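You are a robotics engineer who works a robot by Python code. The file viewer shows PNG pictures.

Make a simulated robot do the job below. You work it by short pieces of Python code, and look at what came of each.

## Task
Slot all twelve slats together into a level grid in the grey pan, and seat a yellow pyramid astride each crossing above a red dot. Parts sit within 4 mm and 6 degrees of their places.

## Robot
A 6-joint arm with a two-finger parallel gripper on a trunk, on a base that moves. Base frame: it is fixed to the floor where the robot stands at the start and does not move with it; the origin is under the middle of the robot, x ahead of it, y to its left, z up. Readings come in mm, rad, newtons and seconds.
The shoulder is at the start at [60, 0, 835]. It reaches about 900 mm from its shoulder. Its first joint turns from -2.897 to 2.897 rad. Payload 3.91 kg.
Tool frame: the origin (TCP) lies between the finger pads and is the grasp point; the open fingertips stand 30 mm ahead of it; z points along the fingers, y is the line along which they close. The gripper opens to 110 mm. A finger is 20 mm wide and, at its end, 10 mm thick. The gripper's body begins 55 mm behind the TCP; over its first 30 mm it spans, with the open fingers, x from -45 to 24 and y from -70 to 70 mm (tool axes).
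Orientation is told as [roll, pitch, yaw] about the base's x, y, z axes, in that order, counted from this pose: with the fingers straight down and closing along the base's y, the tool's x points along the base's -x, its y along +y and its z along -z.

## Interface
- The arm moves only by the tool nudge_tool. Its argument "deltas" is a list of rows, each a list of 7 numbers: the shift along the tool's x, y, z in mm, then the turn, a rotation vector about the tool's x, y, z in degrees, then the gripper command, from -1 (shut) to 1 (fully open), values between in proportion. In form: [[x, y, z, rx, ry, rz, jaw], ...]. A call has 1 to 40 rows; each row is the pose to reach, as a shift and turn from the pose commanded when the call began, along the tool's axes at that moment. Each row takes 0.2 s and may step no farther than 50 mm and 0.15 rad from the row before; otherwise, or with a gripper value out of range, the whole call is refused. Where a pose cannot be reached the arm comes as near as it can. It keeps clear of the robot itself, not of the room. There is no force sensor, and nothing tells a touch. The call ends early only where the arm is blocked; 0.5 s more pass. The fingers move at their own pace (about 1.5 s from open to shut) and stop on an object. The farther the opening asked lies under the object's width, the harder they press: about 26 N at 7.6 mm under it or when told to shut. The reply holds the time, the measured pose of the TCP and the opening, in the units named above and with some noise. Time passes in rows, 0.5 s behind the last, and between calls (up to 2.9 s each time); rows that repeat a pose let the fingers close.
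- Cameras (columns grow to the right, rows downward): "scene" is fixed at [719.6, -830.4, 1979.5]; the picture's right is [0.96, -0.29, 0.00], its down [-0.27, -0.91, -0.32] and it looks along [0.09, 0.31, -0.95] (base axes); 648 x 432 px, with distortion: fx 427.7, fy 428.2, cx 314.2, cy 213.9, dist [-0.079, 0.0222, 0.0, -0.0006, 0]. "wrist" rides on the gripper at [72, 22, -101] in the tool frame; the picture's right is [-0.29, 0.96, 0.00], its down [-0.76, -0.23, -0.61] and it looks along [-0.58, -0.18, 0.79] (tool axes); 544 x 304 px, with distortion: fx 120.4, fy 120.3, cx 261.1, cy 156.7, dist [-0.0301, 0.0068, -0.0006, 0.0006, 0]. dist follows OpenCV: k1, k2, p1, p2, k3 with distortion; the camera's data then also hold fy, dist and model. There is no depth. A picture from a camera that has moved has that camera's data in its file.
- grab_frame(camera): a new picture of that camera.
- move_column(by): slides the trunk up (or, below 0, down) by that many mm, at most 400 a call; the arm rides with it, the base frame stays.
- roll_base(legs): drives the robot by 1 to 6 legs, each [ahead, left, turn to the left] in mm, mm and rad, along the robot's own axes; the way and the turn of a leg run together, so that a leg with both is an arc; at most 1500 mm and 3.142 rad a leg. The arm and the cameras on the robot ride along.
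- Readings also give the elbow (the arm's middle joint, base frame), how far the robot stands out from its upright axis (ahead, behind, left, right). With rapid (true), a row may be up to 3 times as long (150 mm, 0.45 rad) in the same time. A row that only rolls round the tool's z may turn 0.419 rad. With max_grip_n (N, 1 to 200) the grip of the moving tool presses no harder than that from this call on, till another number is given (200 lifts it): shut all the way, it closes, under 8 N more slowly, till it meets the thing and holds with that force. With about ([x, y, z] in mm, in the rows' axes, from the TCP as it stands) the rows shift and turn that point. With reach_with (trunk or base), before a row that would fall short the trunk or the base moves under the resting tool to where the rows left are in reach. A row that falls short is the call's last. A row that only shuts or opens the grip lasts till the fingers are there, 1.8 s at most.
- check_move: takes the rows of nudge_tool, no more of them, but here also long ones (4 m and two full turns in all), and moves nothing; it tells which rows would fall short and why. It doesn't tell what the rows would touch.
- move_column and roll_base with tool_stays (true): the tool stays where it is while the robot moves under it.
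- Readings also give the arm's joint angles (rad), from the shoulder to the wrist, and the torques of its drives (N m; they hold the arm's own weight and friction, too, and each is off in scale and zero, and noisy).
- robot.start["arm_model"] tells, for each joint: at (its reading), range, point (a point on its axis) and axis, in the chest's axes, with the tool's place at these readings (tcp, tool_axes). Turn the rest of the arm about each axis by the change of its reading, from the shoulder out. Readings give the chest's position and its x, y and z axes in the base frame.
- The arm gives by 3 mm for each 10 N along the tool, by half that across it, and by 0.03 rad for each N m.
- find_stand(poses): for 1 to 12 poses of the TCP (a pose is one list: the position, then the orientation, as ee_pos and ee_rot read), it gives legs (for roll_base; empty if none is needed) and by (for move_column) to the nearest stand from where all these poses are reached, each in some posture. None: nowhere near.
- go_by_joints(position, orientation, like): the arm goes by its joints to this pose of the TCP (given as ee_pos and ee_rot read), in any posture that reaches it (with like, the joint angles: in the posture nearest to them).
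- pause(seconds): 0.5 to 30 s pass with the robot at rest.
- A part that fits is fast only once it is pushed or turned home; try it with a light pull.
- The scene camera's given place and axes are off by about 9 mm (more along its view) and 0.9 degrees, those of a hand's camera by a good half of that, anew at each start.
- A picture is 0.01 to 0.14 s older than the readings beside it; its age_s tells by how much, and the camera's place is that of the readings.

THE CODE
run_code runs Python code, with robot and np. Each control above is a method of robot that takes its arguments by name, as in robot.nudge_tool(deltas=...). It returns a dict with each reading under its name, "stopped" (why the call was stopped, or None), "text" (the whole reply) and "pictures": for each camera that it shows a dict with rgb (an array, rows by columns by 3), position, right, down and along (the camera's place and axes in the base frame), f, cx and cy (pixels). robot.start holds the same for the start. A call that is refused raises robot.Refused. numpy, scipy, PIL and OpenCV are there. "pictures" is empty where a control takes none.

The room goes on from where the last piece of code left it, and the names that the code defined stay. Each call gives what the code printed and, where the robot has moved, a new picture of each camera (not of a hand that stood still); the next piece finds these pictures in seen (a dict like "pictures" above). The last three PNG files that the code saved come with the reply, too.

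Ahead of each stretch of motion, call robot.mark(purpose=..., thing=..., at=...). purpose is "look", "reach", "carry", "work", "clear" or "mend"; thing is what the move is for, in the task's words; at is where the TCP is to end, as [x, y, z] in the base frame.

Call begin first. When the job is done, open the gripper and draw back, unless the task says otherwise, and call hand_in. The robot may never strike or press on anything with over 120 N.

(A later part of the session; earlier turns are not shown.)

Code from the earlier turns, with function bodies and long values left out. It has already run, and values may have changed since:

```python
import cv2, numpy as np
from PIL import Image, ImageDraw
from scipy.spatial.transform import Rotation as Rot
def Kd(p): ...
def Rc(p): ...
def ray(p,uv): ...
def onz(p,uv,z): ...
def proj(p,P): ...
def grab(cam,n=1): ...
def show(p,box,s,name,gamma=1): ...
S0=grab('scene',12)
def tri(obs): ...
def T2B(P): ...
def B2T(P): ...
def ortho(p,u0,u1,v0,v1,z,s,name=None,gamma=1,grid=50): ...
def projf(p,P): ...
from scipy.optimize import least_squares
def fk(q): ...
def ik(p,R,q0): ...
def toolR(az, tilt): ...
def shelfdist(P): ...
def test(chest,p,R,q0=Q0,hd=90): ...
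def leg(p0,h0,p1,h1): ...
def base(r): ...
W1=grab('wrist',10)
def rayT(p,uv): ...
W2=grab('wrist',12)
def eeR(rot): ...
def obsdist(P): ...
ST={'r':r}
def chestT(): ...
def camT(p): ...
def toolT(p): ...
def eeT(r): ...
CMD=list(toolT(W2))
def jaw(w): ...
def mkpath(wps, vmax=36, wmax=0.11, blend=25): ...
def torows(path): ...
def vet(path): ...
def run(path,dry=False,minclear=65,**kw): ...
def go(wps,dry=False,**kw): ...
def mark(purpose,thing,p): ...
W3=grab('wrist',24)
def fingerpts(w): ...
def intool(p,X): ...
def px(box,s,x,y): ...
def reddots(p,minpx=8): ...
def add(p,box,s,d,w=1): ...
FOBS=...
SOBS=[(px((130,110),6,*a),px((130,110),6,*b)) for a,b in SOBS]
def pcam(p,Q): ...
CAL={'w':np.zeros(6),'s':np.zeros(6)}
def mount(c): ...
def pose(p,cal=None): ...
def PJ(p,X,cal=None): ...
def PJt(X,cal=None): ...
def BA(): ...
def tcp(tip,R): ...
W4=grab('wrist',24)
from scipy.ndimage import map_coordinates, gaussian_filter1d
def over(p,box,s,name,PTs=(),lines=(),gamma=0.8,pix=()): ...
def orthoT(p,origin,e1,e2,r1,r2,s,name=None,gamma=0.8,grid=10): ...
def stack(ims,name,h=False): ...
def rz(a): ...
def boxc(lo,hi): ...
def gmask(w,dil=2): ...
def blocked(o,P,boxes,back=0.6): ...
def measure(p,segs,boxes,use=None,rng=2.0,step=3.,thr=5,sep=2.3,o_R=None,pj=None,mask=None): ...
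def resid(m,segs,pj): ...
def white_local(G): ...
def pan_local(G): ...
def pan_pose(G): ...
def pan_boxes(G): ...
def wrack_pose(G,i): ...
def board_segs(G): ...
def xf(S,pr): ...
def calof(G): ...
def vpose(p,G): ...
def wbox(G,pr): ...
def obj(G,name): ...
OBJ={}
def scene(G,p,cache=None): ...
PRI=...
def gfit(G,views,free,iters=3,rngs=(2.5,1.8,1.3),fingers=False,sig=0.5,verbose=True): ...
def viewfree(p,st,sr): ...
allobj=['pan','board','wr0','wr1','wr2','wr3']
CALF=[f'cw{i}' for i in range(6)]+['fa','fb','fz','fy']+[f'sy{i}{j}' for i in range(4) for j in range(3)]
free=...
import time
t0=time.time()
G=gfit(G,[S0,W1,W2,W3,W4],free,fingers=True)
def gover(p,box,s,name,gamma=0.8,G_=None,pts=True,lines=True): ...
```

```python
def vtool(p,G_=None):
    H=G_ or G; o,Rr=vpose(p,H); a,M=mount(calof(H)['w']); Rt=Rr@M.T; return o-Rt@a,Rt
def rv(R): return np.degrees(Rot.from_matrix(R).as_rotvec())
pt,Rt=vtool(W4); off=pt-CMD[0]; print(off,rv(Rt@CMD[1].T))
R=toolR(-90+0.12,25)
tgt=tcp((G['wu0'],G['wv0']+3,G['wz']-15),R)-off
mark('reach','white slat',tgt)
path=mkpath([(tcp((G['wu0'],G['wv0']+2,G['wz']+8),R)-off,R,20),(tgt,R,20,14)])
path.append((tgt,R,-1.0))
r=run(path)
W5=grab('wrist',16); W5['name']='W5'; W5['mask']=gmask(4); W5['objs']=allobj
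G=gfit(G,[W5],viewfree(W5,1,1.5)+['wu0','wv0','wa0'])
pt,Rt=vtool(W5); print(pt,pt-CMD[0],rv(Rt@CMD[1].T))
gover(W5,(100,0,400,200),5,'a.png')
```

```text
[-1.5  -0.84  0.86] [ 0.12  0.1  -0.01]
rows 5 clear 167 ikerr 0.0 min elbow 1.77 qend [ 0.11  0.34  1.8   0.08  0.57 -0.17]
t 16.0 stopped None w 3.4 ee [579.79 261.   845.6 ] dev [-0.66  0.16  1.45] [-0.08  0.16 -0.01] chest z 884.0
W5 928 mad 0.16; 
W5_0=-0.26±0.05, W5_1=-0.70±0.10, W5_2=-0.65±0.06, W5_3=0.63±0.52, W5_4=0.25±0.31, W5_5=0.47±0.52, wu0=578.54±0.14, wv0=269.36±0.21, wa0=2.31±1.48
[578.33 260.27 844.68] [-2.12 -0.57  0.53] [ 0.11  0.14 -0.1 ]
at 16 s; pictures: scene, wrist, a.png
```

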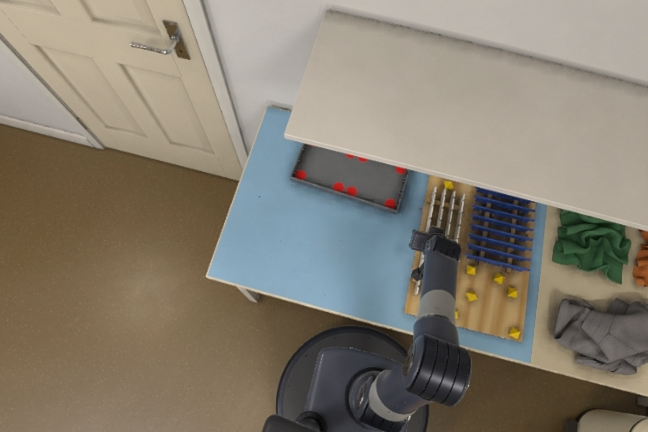

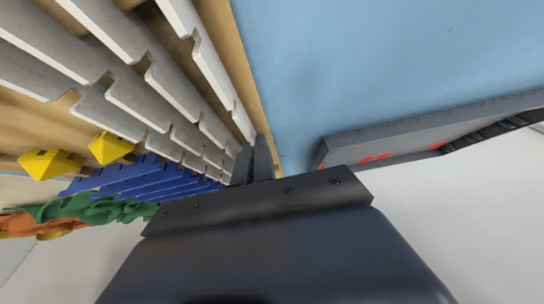

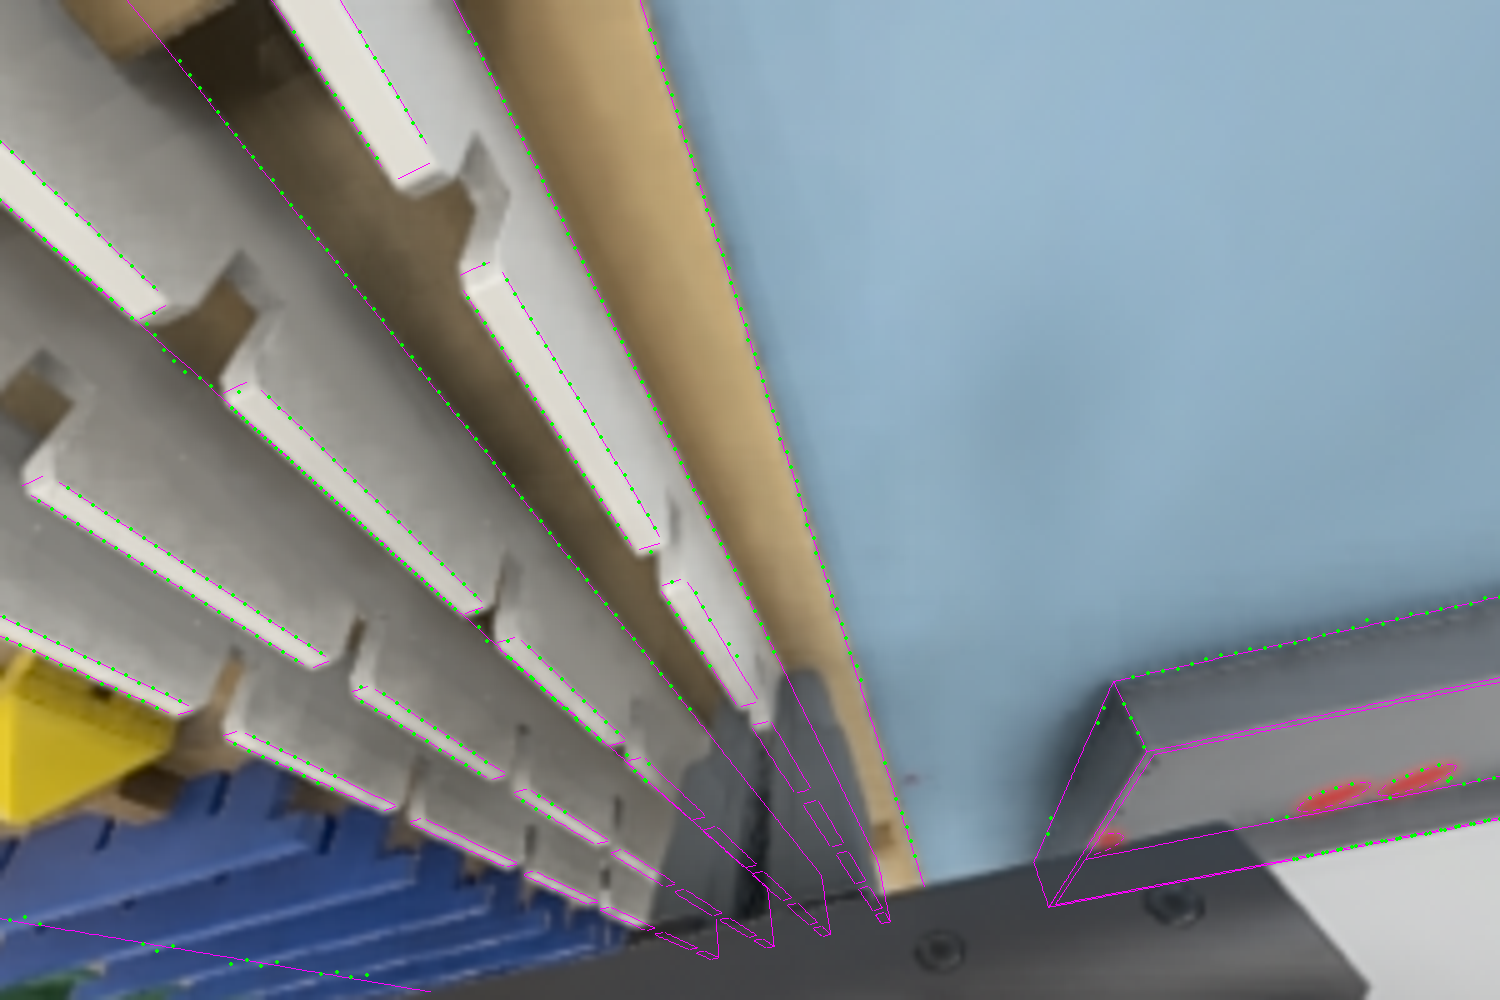

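```python
def orthoV(p,origin,e1,e2,r1,r2,s,gamma=0.8,grid=5):
    o,Rr=vpose(p,G)
    a=r1[0]+(np.arange(int((r1[1]-r1[0])*s))+.5)/s; b=r2[1]-(np.arange(int((r2[1]-r2[0])*s))+.5)/s
    A,B=np.meshgrid(a,b); P=np.array(origin,float)+A.reshape(-1,1)*np.array(e1,float)+B.reshape(-1,1)*np.array(e2,float)
    uv=np.clip(pcam(p,(P-o)@Rr),-1e4,1e4).astype(np.float32).reshape(*A.shape,2)
    im=cv2.remap(p['rgb'].astype(np.float32),uv[...,0],uv[...,1],cv2.INTER_CUBIC)
    I=Image.fromarray((np.clip(im/255,0,1)**gamma*255).astype(np.uint8)); D=ImageDraw.Draw(I,'RGBA')
    if grid:
        for u in np.arange(np.ceil(r1[0]/grid)*grid,r1[1],grid):
            D.line([((u-r1[0])*s,0),((u-r1[0])*s,I.height)],fill=(0,255,0,60)); D.text(((u-r1[0])*s+2,2),str(int(u)),fill=(255,0,255))
        for v in np.arange(np.ceil(r2[0]/grid)*grid,r2[1],grid):
            D.line([(0,(r2[1]-v)*s),(I.width,(r2[1]-v)*s)],fill=(0,255,0,60)); D.text((2,(r2[1]-v)*s+2),str(int(v)),fill=(255,0,255))
    return I
ims=[]
for i in range(3):
    c,Rw=wrack_pose(G,i); ims.append(orthoV(W5,c+Rw[:,1]*2,Rw[:,0],Rw[:,2],(-115,-45),(-22,8),14,gamma=1.2))
stack(ims,'a.png')
ims=[]
for i in range(4):
    c,Rw=wrack_pose(G,i); ims.append(stack_:=orthoV(W5,c,Rw[:,0],Rw[:,1],(-115,-10),(-6,6),14,gamma=1.5)); ims.append(orthoV(W4,c,Rw[:,0],Rw[:,1],(-115,-10),(-6,6),14,gamma=1.5))
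stack(ims,'b.png')
```

```text
at 16 s; pictures: a.png, b.png
```

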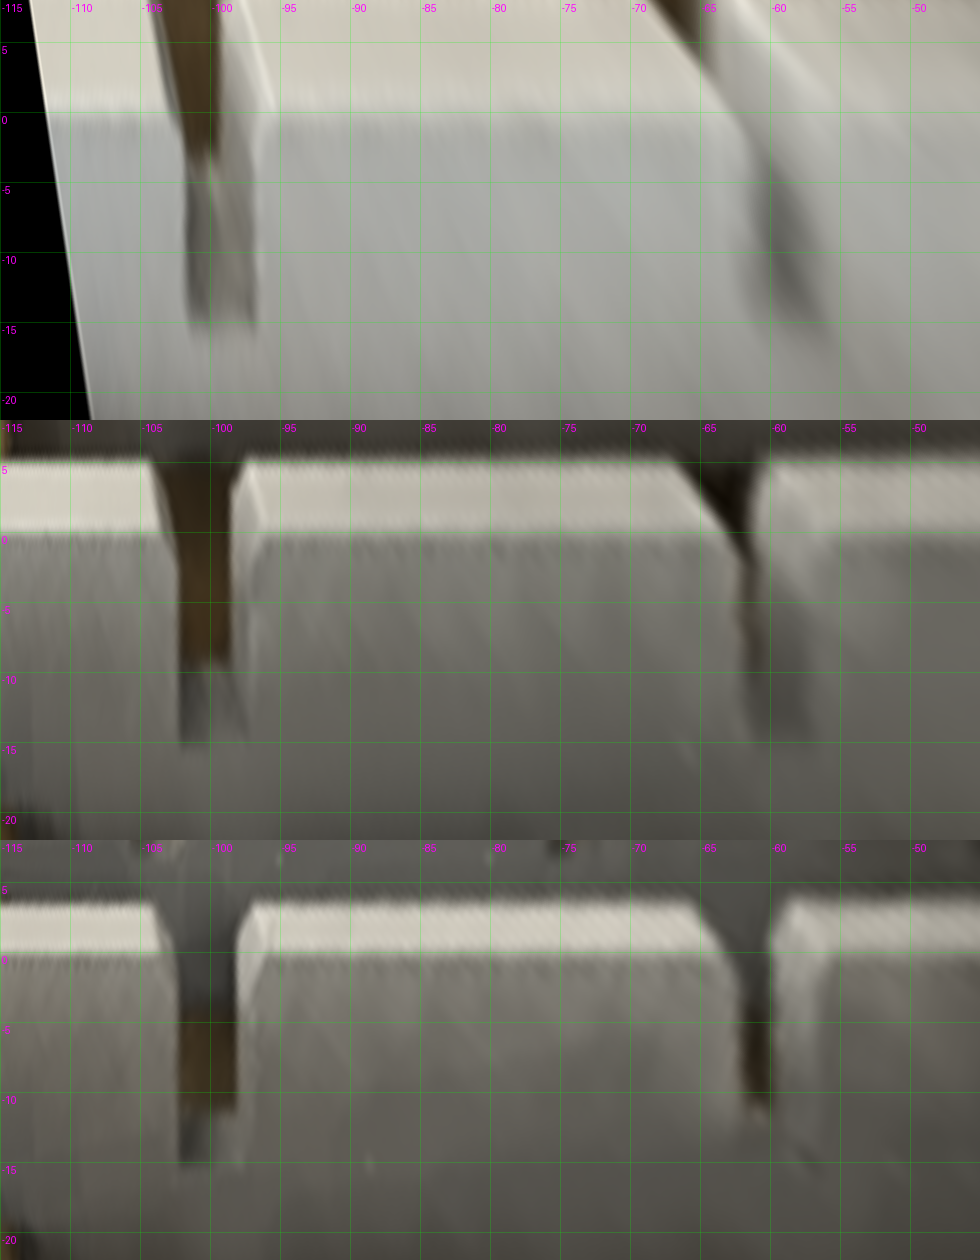

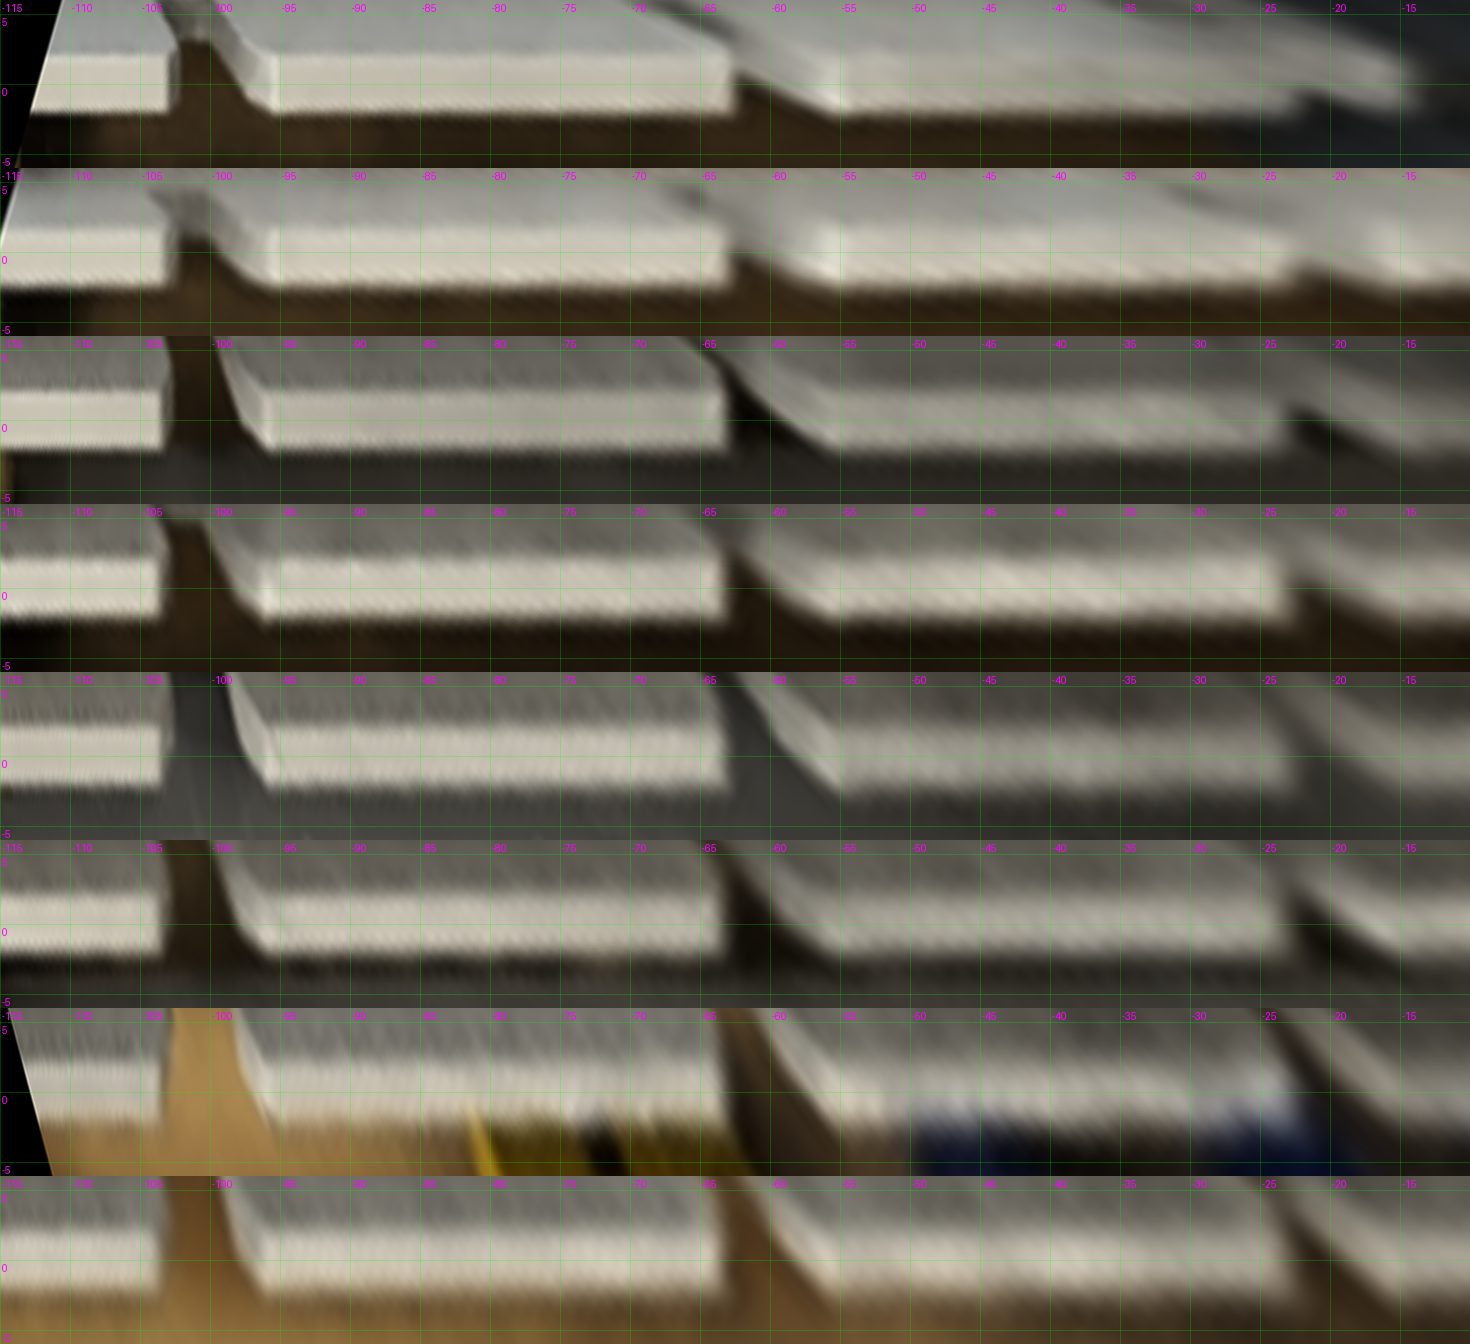

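```python
G.update(wm=7.3,wn=5.0,wc=3.0,wd=15.,wL=320.,wt=4.15,wh=29.8)
def white_local(G):
    t=G['wt']/2;h=G['wh'];m=G['wm']/2;n=G['wn']/2;c=G['wc'];d=G['wd'];pp=G['pitch'];Lh=G['wL']/2; S=[]
    xs=[-Lh]+[x for k in range(8) for x in ((k-3.5)*pp-m,(k-3.5)*pp+m)]+[Lh]
    for k in range(9):
        a,b=xs[2*k],xs[2*k+1]
        S+=[[(a+.5,-t,0),(b-.5,-t,0)],[(a+.5,t,0),(b-.5,t,0)],[(a,-t*.6,0),(a,t*.6,0)],[(b,-t*.6,0),(b,t*.6,0)]]
    for y in (-t,t):
        S+=[[(-Lh,y,-h),(Lh,y,-h)],[(-Lh,y,-h),(-Lh,y,0)],[(Lh,y,-h),(Lh,y,0)]]
        for k in range(8):
            x=(k-3.5)*pp
            for s in (-1,1): S.append([(x+s*n,y,-c),(x+s*n,y,-d+1)])
    return np.array(S,float)
def wboxes(G,pr):
    c,Rw=pr;t=G['wt']/2;pp=G['pitch'];n=G['wn']/2;Lh=G['wL']/2
    o=[(c+Rw@[0,0,-(G['wh']+G['wd'])/2],Rw,(Lh,t,(G['wh']-G['wd'])/2))]
    xs=[-Lh]+[x for k in range(8) for x in ((k-3.5)*pp-n,(k-3.5)*pp+n)]+[Lh]
    for k in range(9):
        a,b=xs[2*k],xs[2*k+1]; o.append((c+Rw@[(a+b)/2,0,-G['wd']/2-1],Rw,((b-a)/2,t,G['wd']/2+1)))
    return o
_wl={}
def WL(G):
    k=tuple(G[x] for x in 'wt wh wm wn wc wd pitch wL'.split())
    if k not in _wl:
        if len(_wl)>200:_wl.clear()
        _wl[k]=white_local(G)
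    return _wl[k]
HT=toolR(0,25).T   # level part frame (x toward the camera side) in tool axes
def hand_pose(G,h,p):
    pt,Rt=vtool(p,G); d=np.array([G[f'{h}_{i}'] for i in range(6)]); H_=G.get(h+'_T',HT)
    return pt+Rt@(np.array([0,0,30.])+H_@d[:3]),Rt@H_@Rot.from_rotvec(d[3:]/1000).as_matrix()
def wpan_pose(G,i):
    c,Rp=pan_pose(G); return c+Rp@[G[f'wpx{i}'],(i-1.5)*G['pitch']+G[f'wpy{i}'],G['zf']+G['wh']+G.get(f'wpz{i}',0)],Rp@rz(G[f'wpa{i}']/1000)@Rot.from_rotvec([G.get(f'wpr{i}',0)/1000,G.get(f'wpp{i}',0)/1000,0]).as_matrix()
def obj(G,name,p=None,bx=True):
    if name=='pan': return xf(pan_local(G),pan_pose(G)),(pan_boxes(G) if bx else [])
    if name=='board': return board_segs(G)[:2],[]
    if name[:2] in('wr','wp','hw'):
        pr=wrack_pose(G,int(name[2])) if name[:2]=='wr' else wpan_pose(G,int(name[2])) if name[:2]=='wp' else hand_pose(G,name,p)
        return xf(WL(G),pr),(wboxes(G,pr) if bx else [])
    return OBJ[name[:2]](G,name,p,bx)
def scene(G,p,cache=None):
    bx=cache is None; cache={} if cache is None else cache; S=[];Bx=[]
    for n in p['objs']:
        if n[0]=='h': o=obj(G,n,p,bx)
        else:
            if n not in cache: cache[n]=obj(G,n,p,bx)
            o=cache[n]
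        S.append(o[0]);Bx+=o[1]
    return np.concatenate(S),Bx
def sethand(h,p,pr,T=None):
    pt,Rt=vtool(p); H_=HT if T is None else T; G[h+'_T']=H_
    d=np.r_[H_.T@(Rt.T@(pr[0]-pt)-[0,0,30]),1000*Rot.from_matrix(H_.T@Rt.T@pr[1]).as_rotvec()]
    for i in range(6): G[f'{h}_{i}']=d[i]
    return d
G['wv0']=270.0
G=gfit(G,[W5],viewfree(W5,1,1.5)+['wu0','wv0','wa0','wm','wn','wv2','wv3'])
c,Rw=wrack_pose(G,0); print(sethand('hw0',W5,(c,Rw@rz(np.pi))))
def panpt(x,y,z): c,Rp=pan_pose(G); return c+Rp@[x,y,z]
mark('carry','white slat',panpt(16,60,848))
r=robot.move_column(by=52); ST['r']=r; CMD[0]=CMD[0]+[0,0,52]; print(r['text'])
R=toolR(-30,25)
r=go([(tcp((410,420,868),R),R,None)])
W6=grab('wrist',16); W6['name']='W6'; W6['mask']=gmask(4); W6['objs']=['pan','hw0']
viewfree(W6,.6,1.)
gover(W6,(0,0,544,230),3,'a.png')
```

```text
W5 974 mad 0.19; 
W5_0=-0.23±0.05, W5_1=-0.93±0.08, W5_2=-0.58±0.06, W5_3=-0.18±0.61, W5_4=0.90±0.38, W5_5=-0.32±0.54, wu0=578.60±0.14, wv0=269.85±0.08, wa0=1.63±1.44, wm=7.29±0.15, wn=5.06±0.06, wv2=270.06±0.08, wv3=270.25±0.09
[ 2.81  0.23 15.36  3.07 -1.04  2.15]
t: 17.2
ee_pos: [1126.1, -623.8, 896.9]
ee_rot: [0.003, -0.435, 1.013]
width: 3.3
joint angles: [0.103, 0.335, 0.0, 1.81, 0.086, 0.564, -0.166]
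joint torques: [0.39, -12.14, -0.09, -6.53, 0.07, -0.36, -0.01]
elbow: [915.2, -911.8, 1290.4]
trunk travel left (down, up): [-377.0, 213.0]
robot x, y, heading: [831.7, -1030.0, 1.014]
stands out: [524.0, 296.0, 296.0, 296.0]
chest position: [829.4, -1028.9, 936.6]
chest axes: [[0.5319, 0.8468, -0.0005], [-0.8468, 0.5319, -0.0004], [-0.0001, 0.0006, 1.0]]
rows 13 clear 89 ikerr 0.0 min elbow 1.07 qend [-0.08  0.81  1.07  0.41  1.05 -1.13]
t 20.7 stopped None w 3.3 ee [419.79 413.84 895.8 ] dev [-1.19  0.18  0.61] [-0.14 -0.14  0.11] chest z 937.5
at 21 s; pictures: scene, wrist, a.png
```

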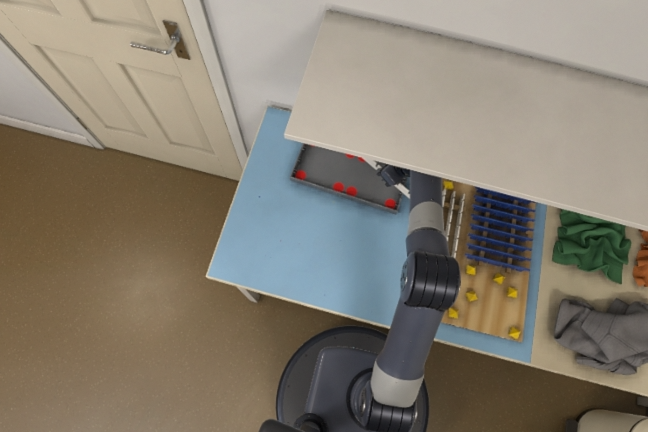

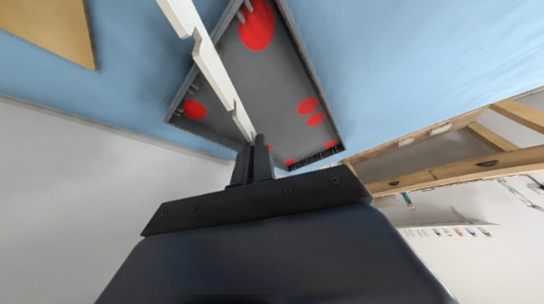

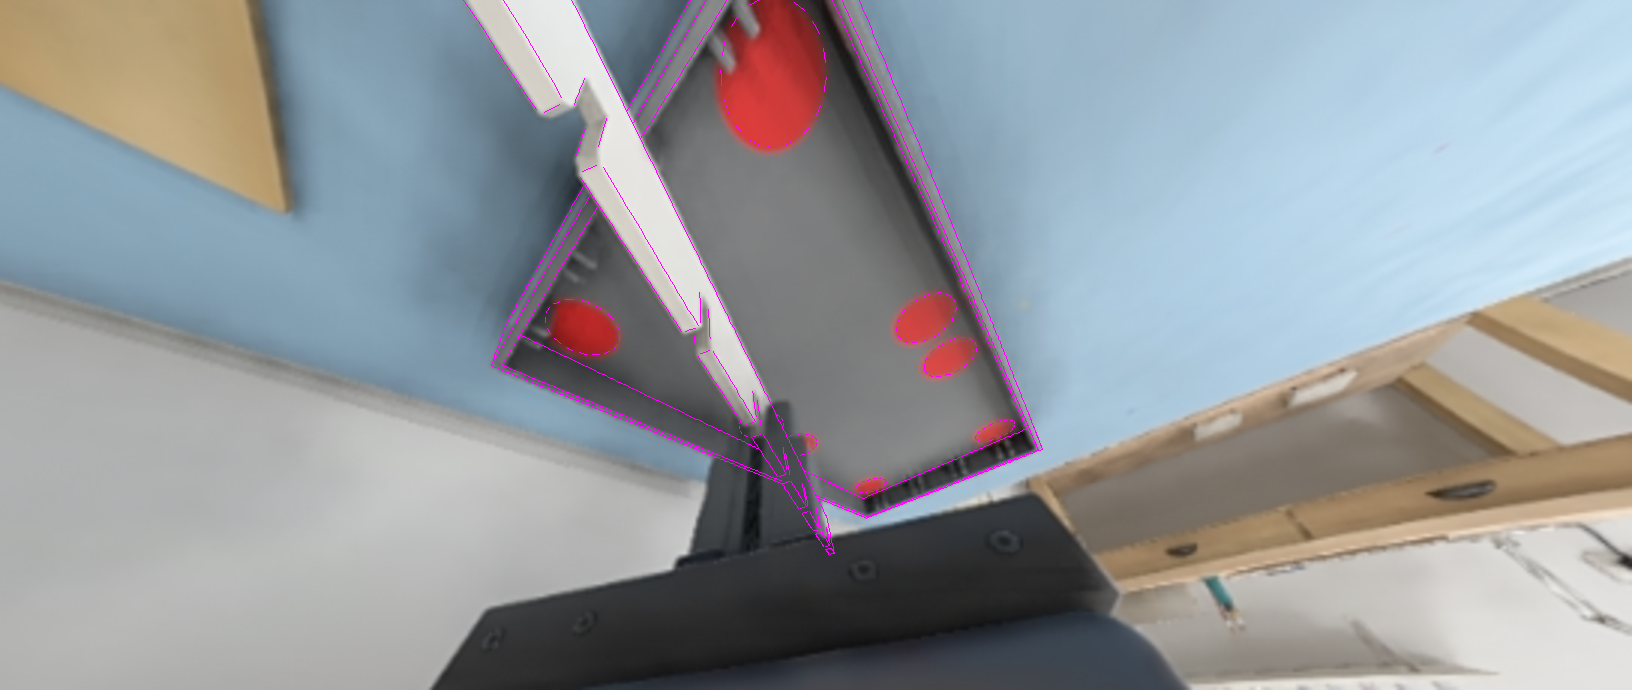

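```python
def handfree(h,sd=(3,.4,2,15,15,8)):
    ks=[f'{h}_{i}' for i in range(6)]
    for k,s in zip(ks,sd): PRI[k]=(G[k],s)
    return ks
W5['objs']=['pan','board','hw0','wr1','wr2','wr3']
VIEWS=[S0,W1,W2,W3,W4,W5,W6]
free=CALF+[f'cs{i}' for i in range(6)]+'wt wh wm wn pitch wL wz pL pW pw zrim zt zf dr pu pv pa ba bl bf zb'.split()+[f'w{c}{i}' for c in 'uva' for i in range(4)]+handfree('hw0')
for p in VIEWS[1:]: free+=viewfree(p,.5,1.)
G=gfit(G,VIEWS,free,fingers=True,iters=2,rngs=(1.8,1.3)); CAL.update(calof(G))
c,Rp=pan_pose(G)
stack([orthoV(W6,c+[0,0,z],Rp[:,1],-Rp[:,0],(-90,90),(-172,-120),8.5,gamma=0.7) for z in (G['zrim'],G['zrim']-4,G['zf'])],'a.png')
show(W6,(160,0,300,130),11,'b.png',0.7)
stack([orthoV(p,c-Rp[:,0]*(G['pL']/2-G['pw']-5),Rp[:,1],[0,0,1],(-90,90),(795,840),8.5,gamma=0.5) for p in (W4,W5,W6)],'c.png')
```

```text
S0 230 mad 0.19; W1 63 mad 0.22; W2 144 mad 0.20; W3 526 mad 0.15; W4 826 mad 0.12; W5 974 mad 0.17; W6 401 mad 0.28; 
cw0=-0.34±0.49, cw1=4.38±0.26, cw2=2.78±0.75, cw3=-14.35±0.82, cw4=-6.05±1.00, cw5=-0.58±1.38, fa=9.62±0.48, fb=-9.65±0.50, fz=29.76±0.64, fy=1.07±0.22, cs0=0.15±5.62, cs1=0.84±6.44, cs2=-1.88±3.13, cs3=8.55±5.41, cs4=-8.44±4.34, cs5=-9.67±1.94, wt=4.22±0.03, wh=29.56±0.10, wm=7.20±0.11, wn=5.10±0.06, pitch=40.12±0.07, wL=319.58±1.02, wz=833.62±0.81, pL=329.61±0.63, pW=169.52±0.44, pw=3.46±0.08, zrim=827.18±0.82, zt=801.29±0.82, zf=806.08±0.82, dr=15.90±0.10, pu=325.89±0.59, pv=422.52±0.65, pa=-74.85±1.71, ba=2.45±1.62, bl=558.94±0.32, bf=54.87±0.66, zb=802.06±0.96, wu0=578.97±0.33, wu1=607.19±0.32, wu2=635.40±0.34, wu3=663.53±0.37, wv0=270.04±0.62, wv1=270.30±0.63, wv2=270.40±0.65, wv3=270.53±0.68, wa0=1.91±1.95, wa1=1.19±1.66, wa2=0.69±1.76, wa3=0.03±1.86, hw0_0=2.68±0.60, hw0_1=0.51±0.22, hw0_2=15.07±0.82, hw0_3=-10.25±2.80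, hw0_4=6.53±6.54, hw0_5=2.71±2.67, W1_0=0.05±0.44, W1_1=-0.13±0.41, W1_2=0.04±0.47, W1_3=0.03±0.83, W1_4=0.16±0.85, W1_5=-0.02±0.81, W2_0=-0.23±0.42, W2_1=0.20±0.41, W2_2=0.06±0.45, W2_3=0.26±0.82, W2_4=0.27±0.81, W2_5=0.06±0.74, W3_0=-0.34±0.28, W3_1=0.54±0.31, W3_2=-0.45±0.33, W3_3=-0.27±0.83, W3_4=-0.27±0.72, W3_5=0.16±0.64, W4_0=0.50±0.28, W4_1=0.02±0.29, W4_2=0.64±0.27, W4_3=0.13±0.74, W4_4=-0.33±0.63, W4_5=-0.75±0.62, W5_0=-0.09±0.29, W5_1=-0.45±0.29, W5_2=-0.23±0.29, W5_3=-0.27±0.72, W5_4=0.31±0.63, W5_5=-0.11±0.67, W6_0=0.11±0.44, W6_1=-0.19±0.43, W6_2=-0.06±0.36, W6_3=-0.34±0.93, W6_4=0.49±0.82, W6_5=0.71±0.82
at 21 s; pictures: a.png, b.png, c.png
```

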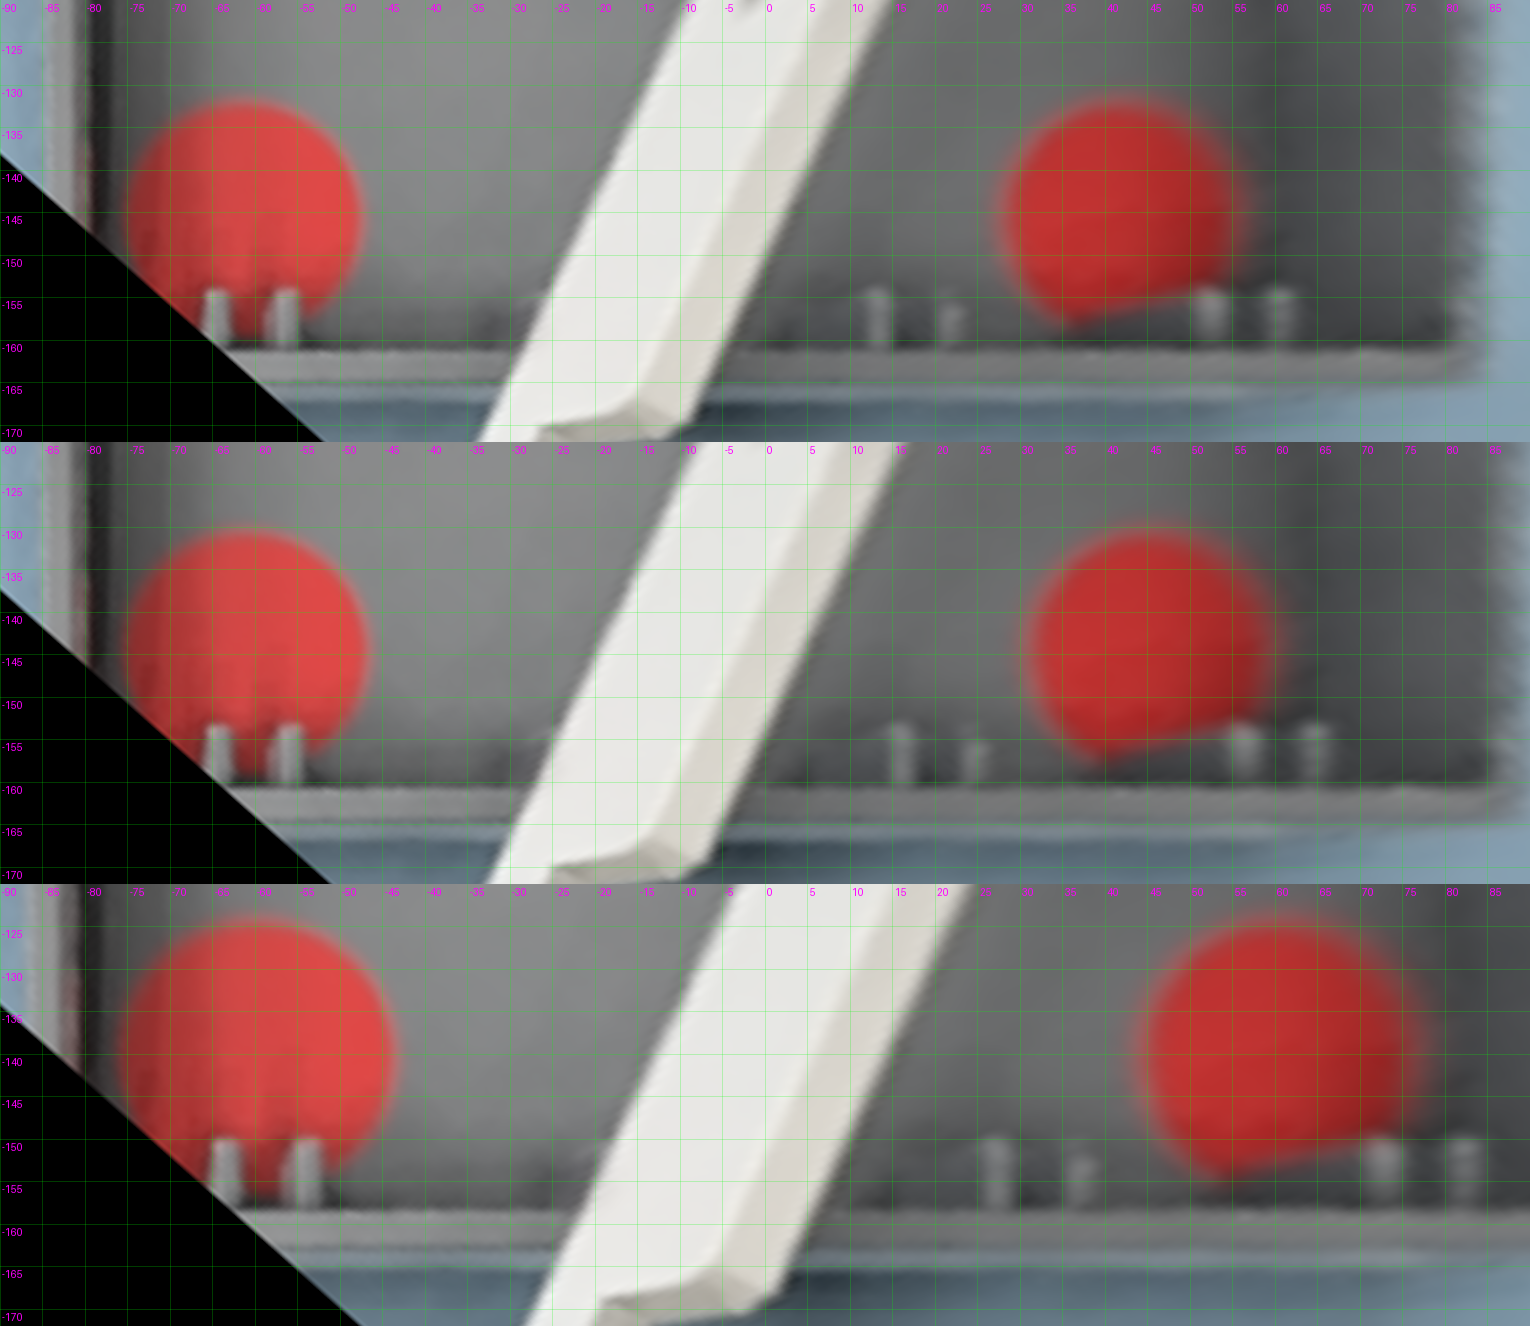

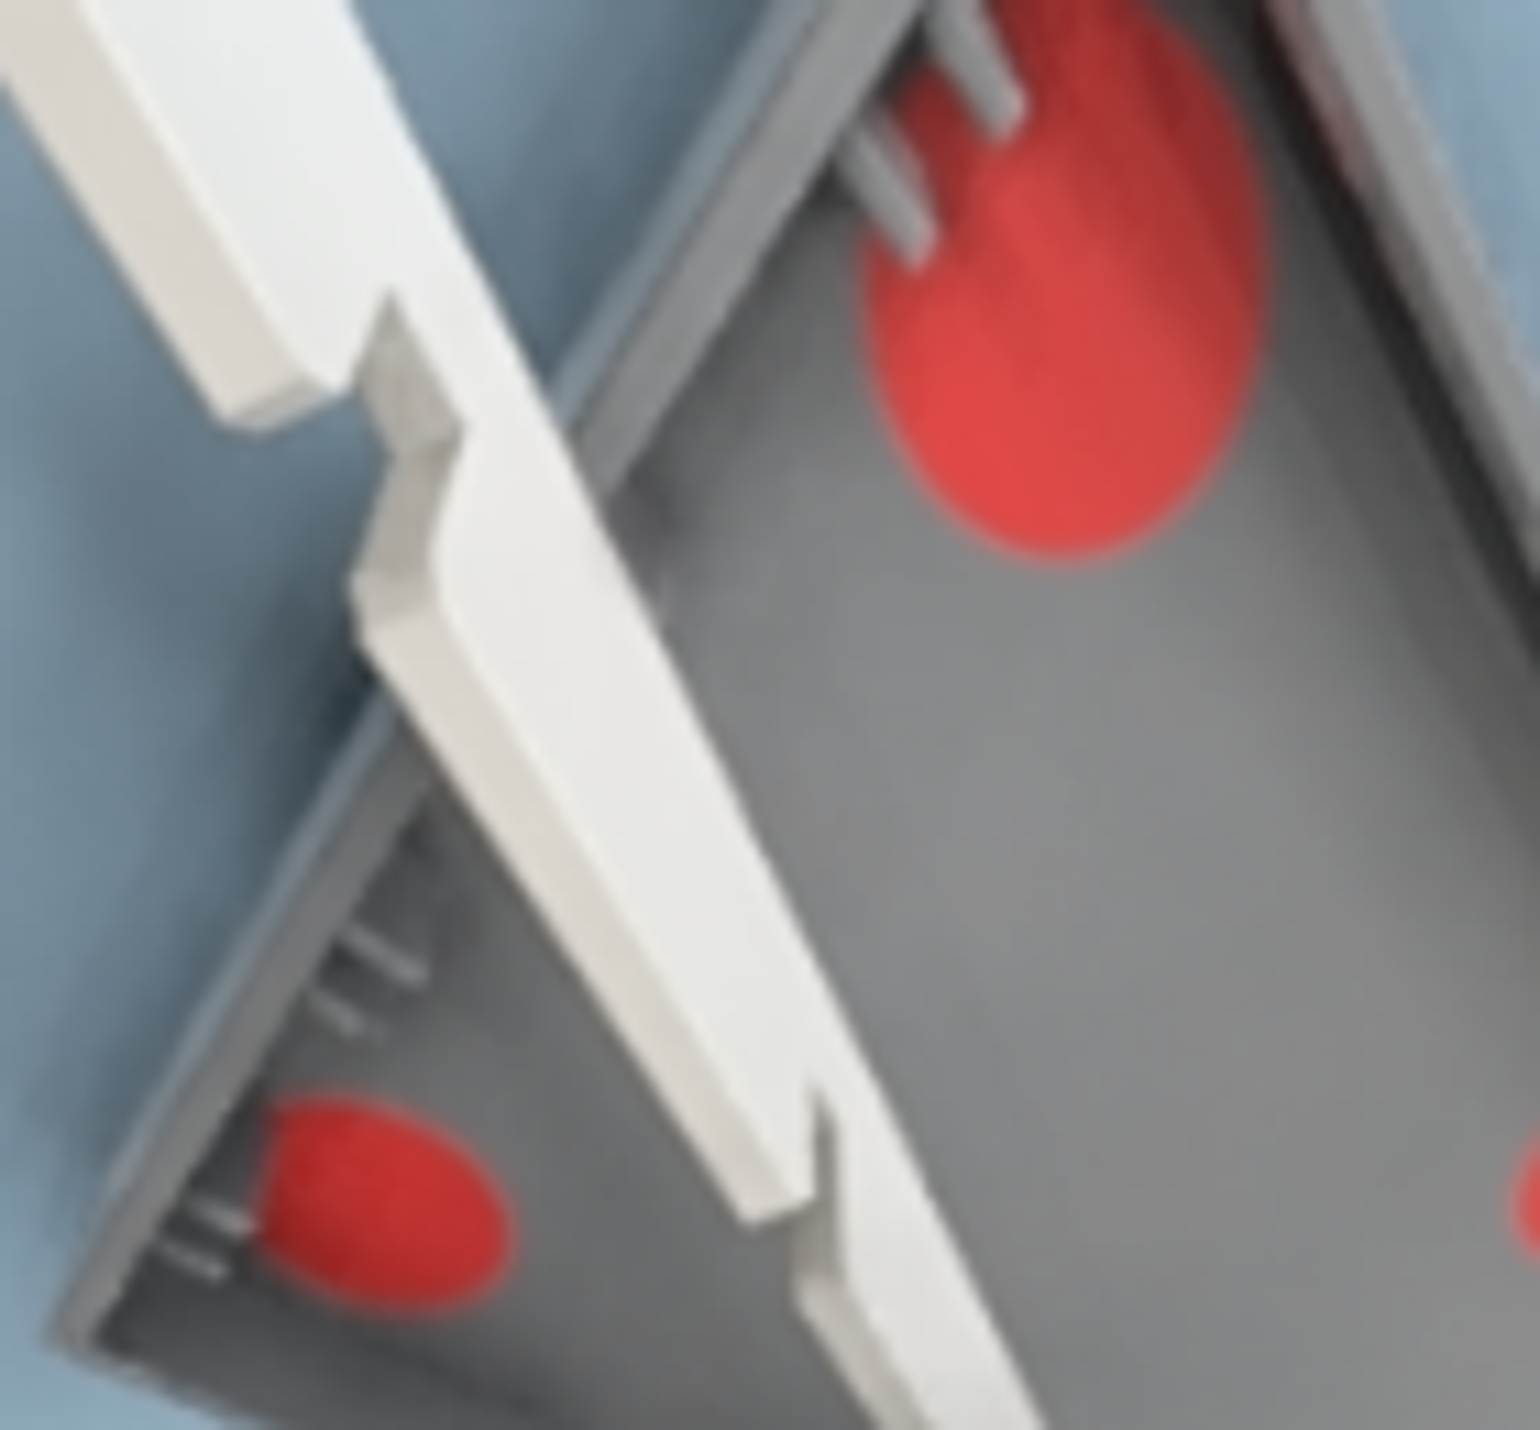

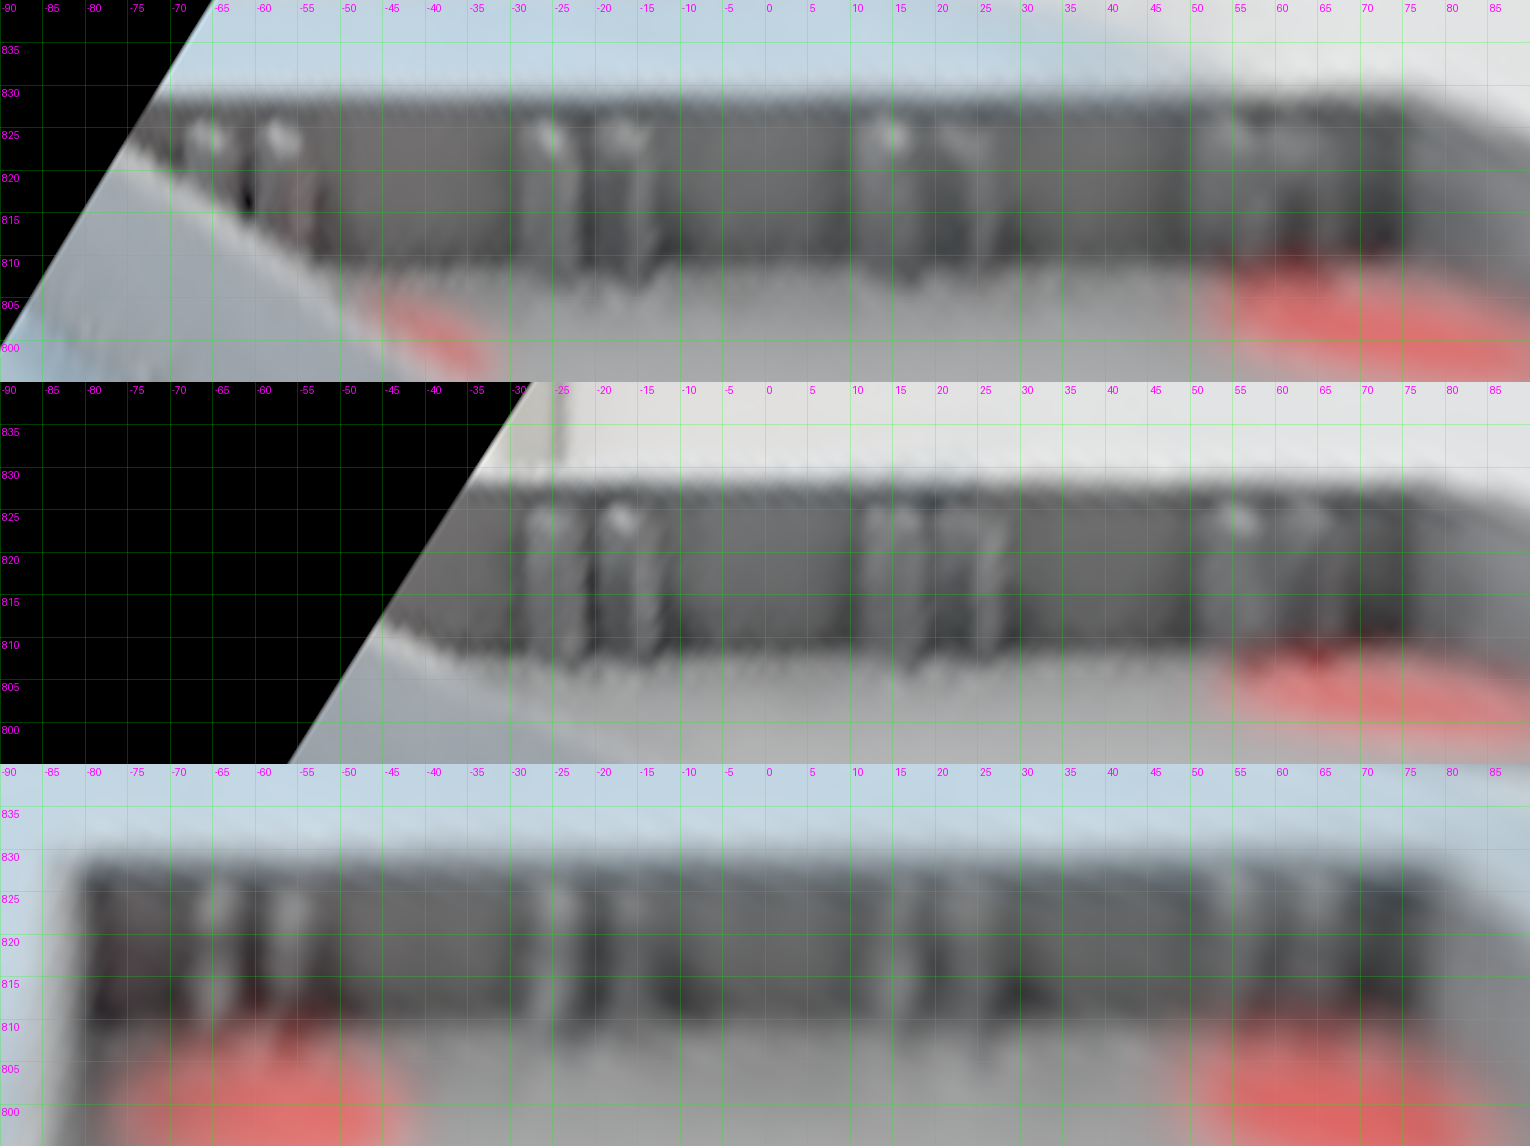

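```python
def toolfor(h,pr,G_=None):
    H=G_ or G; d=np.array([H[f'{h}_{i}'] for i in range(6)]); H_=H[h+'_T']
    Rh=H_@Rot.from_rotvec(d[3:]/1000).as_matrix(); Rt=pr[1]@Rh.T
    return pr[0]-Rt@(np.array([0,0,30.])+H_@d[:3]),Rt
def offs(p):
    pt,Rt=vtool(p); return pt-CMD[0],Rt@CMD[1].T
def cmdfor(h,pr,off):
    pt,Rt=toolfor(h,pr); return pt-off[0],off[1].T@Rt
def inpan(pr):
    c,Rp=pan_pose(G); return Rp.T@(pr[0]-c),1000*Rot.from_matrix(Rp.T@pr[1]).as_rotvec()
off=offs(W6); print(off[0],rv(off[1]))
G['hw0_4']=1.; G['hw0_3']=-5.
c,Rp=pan_pose(G)
p1,R1=cmdfor('hw0',(panpt(0,1.5*G['pitch'],G['zrim']+6+G['wh']),Rp),off)
r=go([(p1+[6,-6,14],R1,None),(p1,R1,None,12)])
def snap(name,objs,w,n=16,st=.7,sr=1.5):
    p=grab('wrist',n); p['name']=name; p['mask']=gmask(w); p['objs']=objs; p['cmd']=(CMD[0].copy(),CMD[1].copy()); p['ee']=eeT(ST['r'])
    for i in range(6): G[f'{name}_{i}']=0.
    p['free']=viewfree(p,st,sr); SNAP[name]=p; return p
SNAP={}
W7=snap('W7',['pan','hw0'],4)
G=gfit(G,[W7],W7['free']+handfree('hw0',(1,.3,.5,8,4,4)))
print(inpan(hand_pose(G,'hw0',W7))); off=offs(W7); print(off[0],rv(off[1]))
gover(W7,(100,0,480,200),4.2,'a.png')
```

```text
[-1.22  0.31  0.42] [-0.14 -0.16  0.19]
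rows 8 clear 89 ikerr 0.0 min elbow 0.39 qend [-0.17  1.2   0.39  0.43  1.44 -1.35]
t 23.0 stopped None w 3.3 ee [340.81 480.4  874.9 ] dev [-0.7  -0.47  0.45] [-0.12 -0.12  0.19] chest z 937.5
W7 361 mad 0.25; 
W7_0=-1.02±0.24, W7_1=-0.32±0.23, W7_2=-0.71±0.13, W7_3=-0.65±1.29, W7_4=0.85±0.99, W7_5=-3.69±0.98, hw0_0=2.58±0.11, hw0_1=0.68±0.16, hw0_2=14.79±0.37, hw0_3=-19.09±2.94, hw0_4=4.68±3.43, hw0_5=2.08±1.73
(array([ -1.29,  59.87, 861.7 ]), array([-13.21,   6.43,  -4.55]))
[-2.42 -0.13 -0.37] [-0.08 -0.01 -0.04]
at 23 s; pictures: scene, wrist, a.png
```

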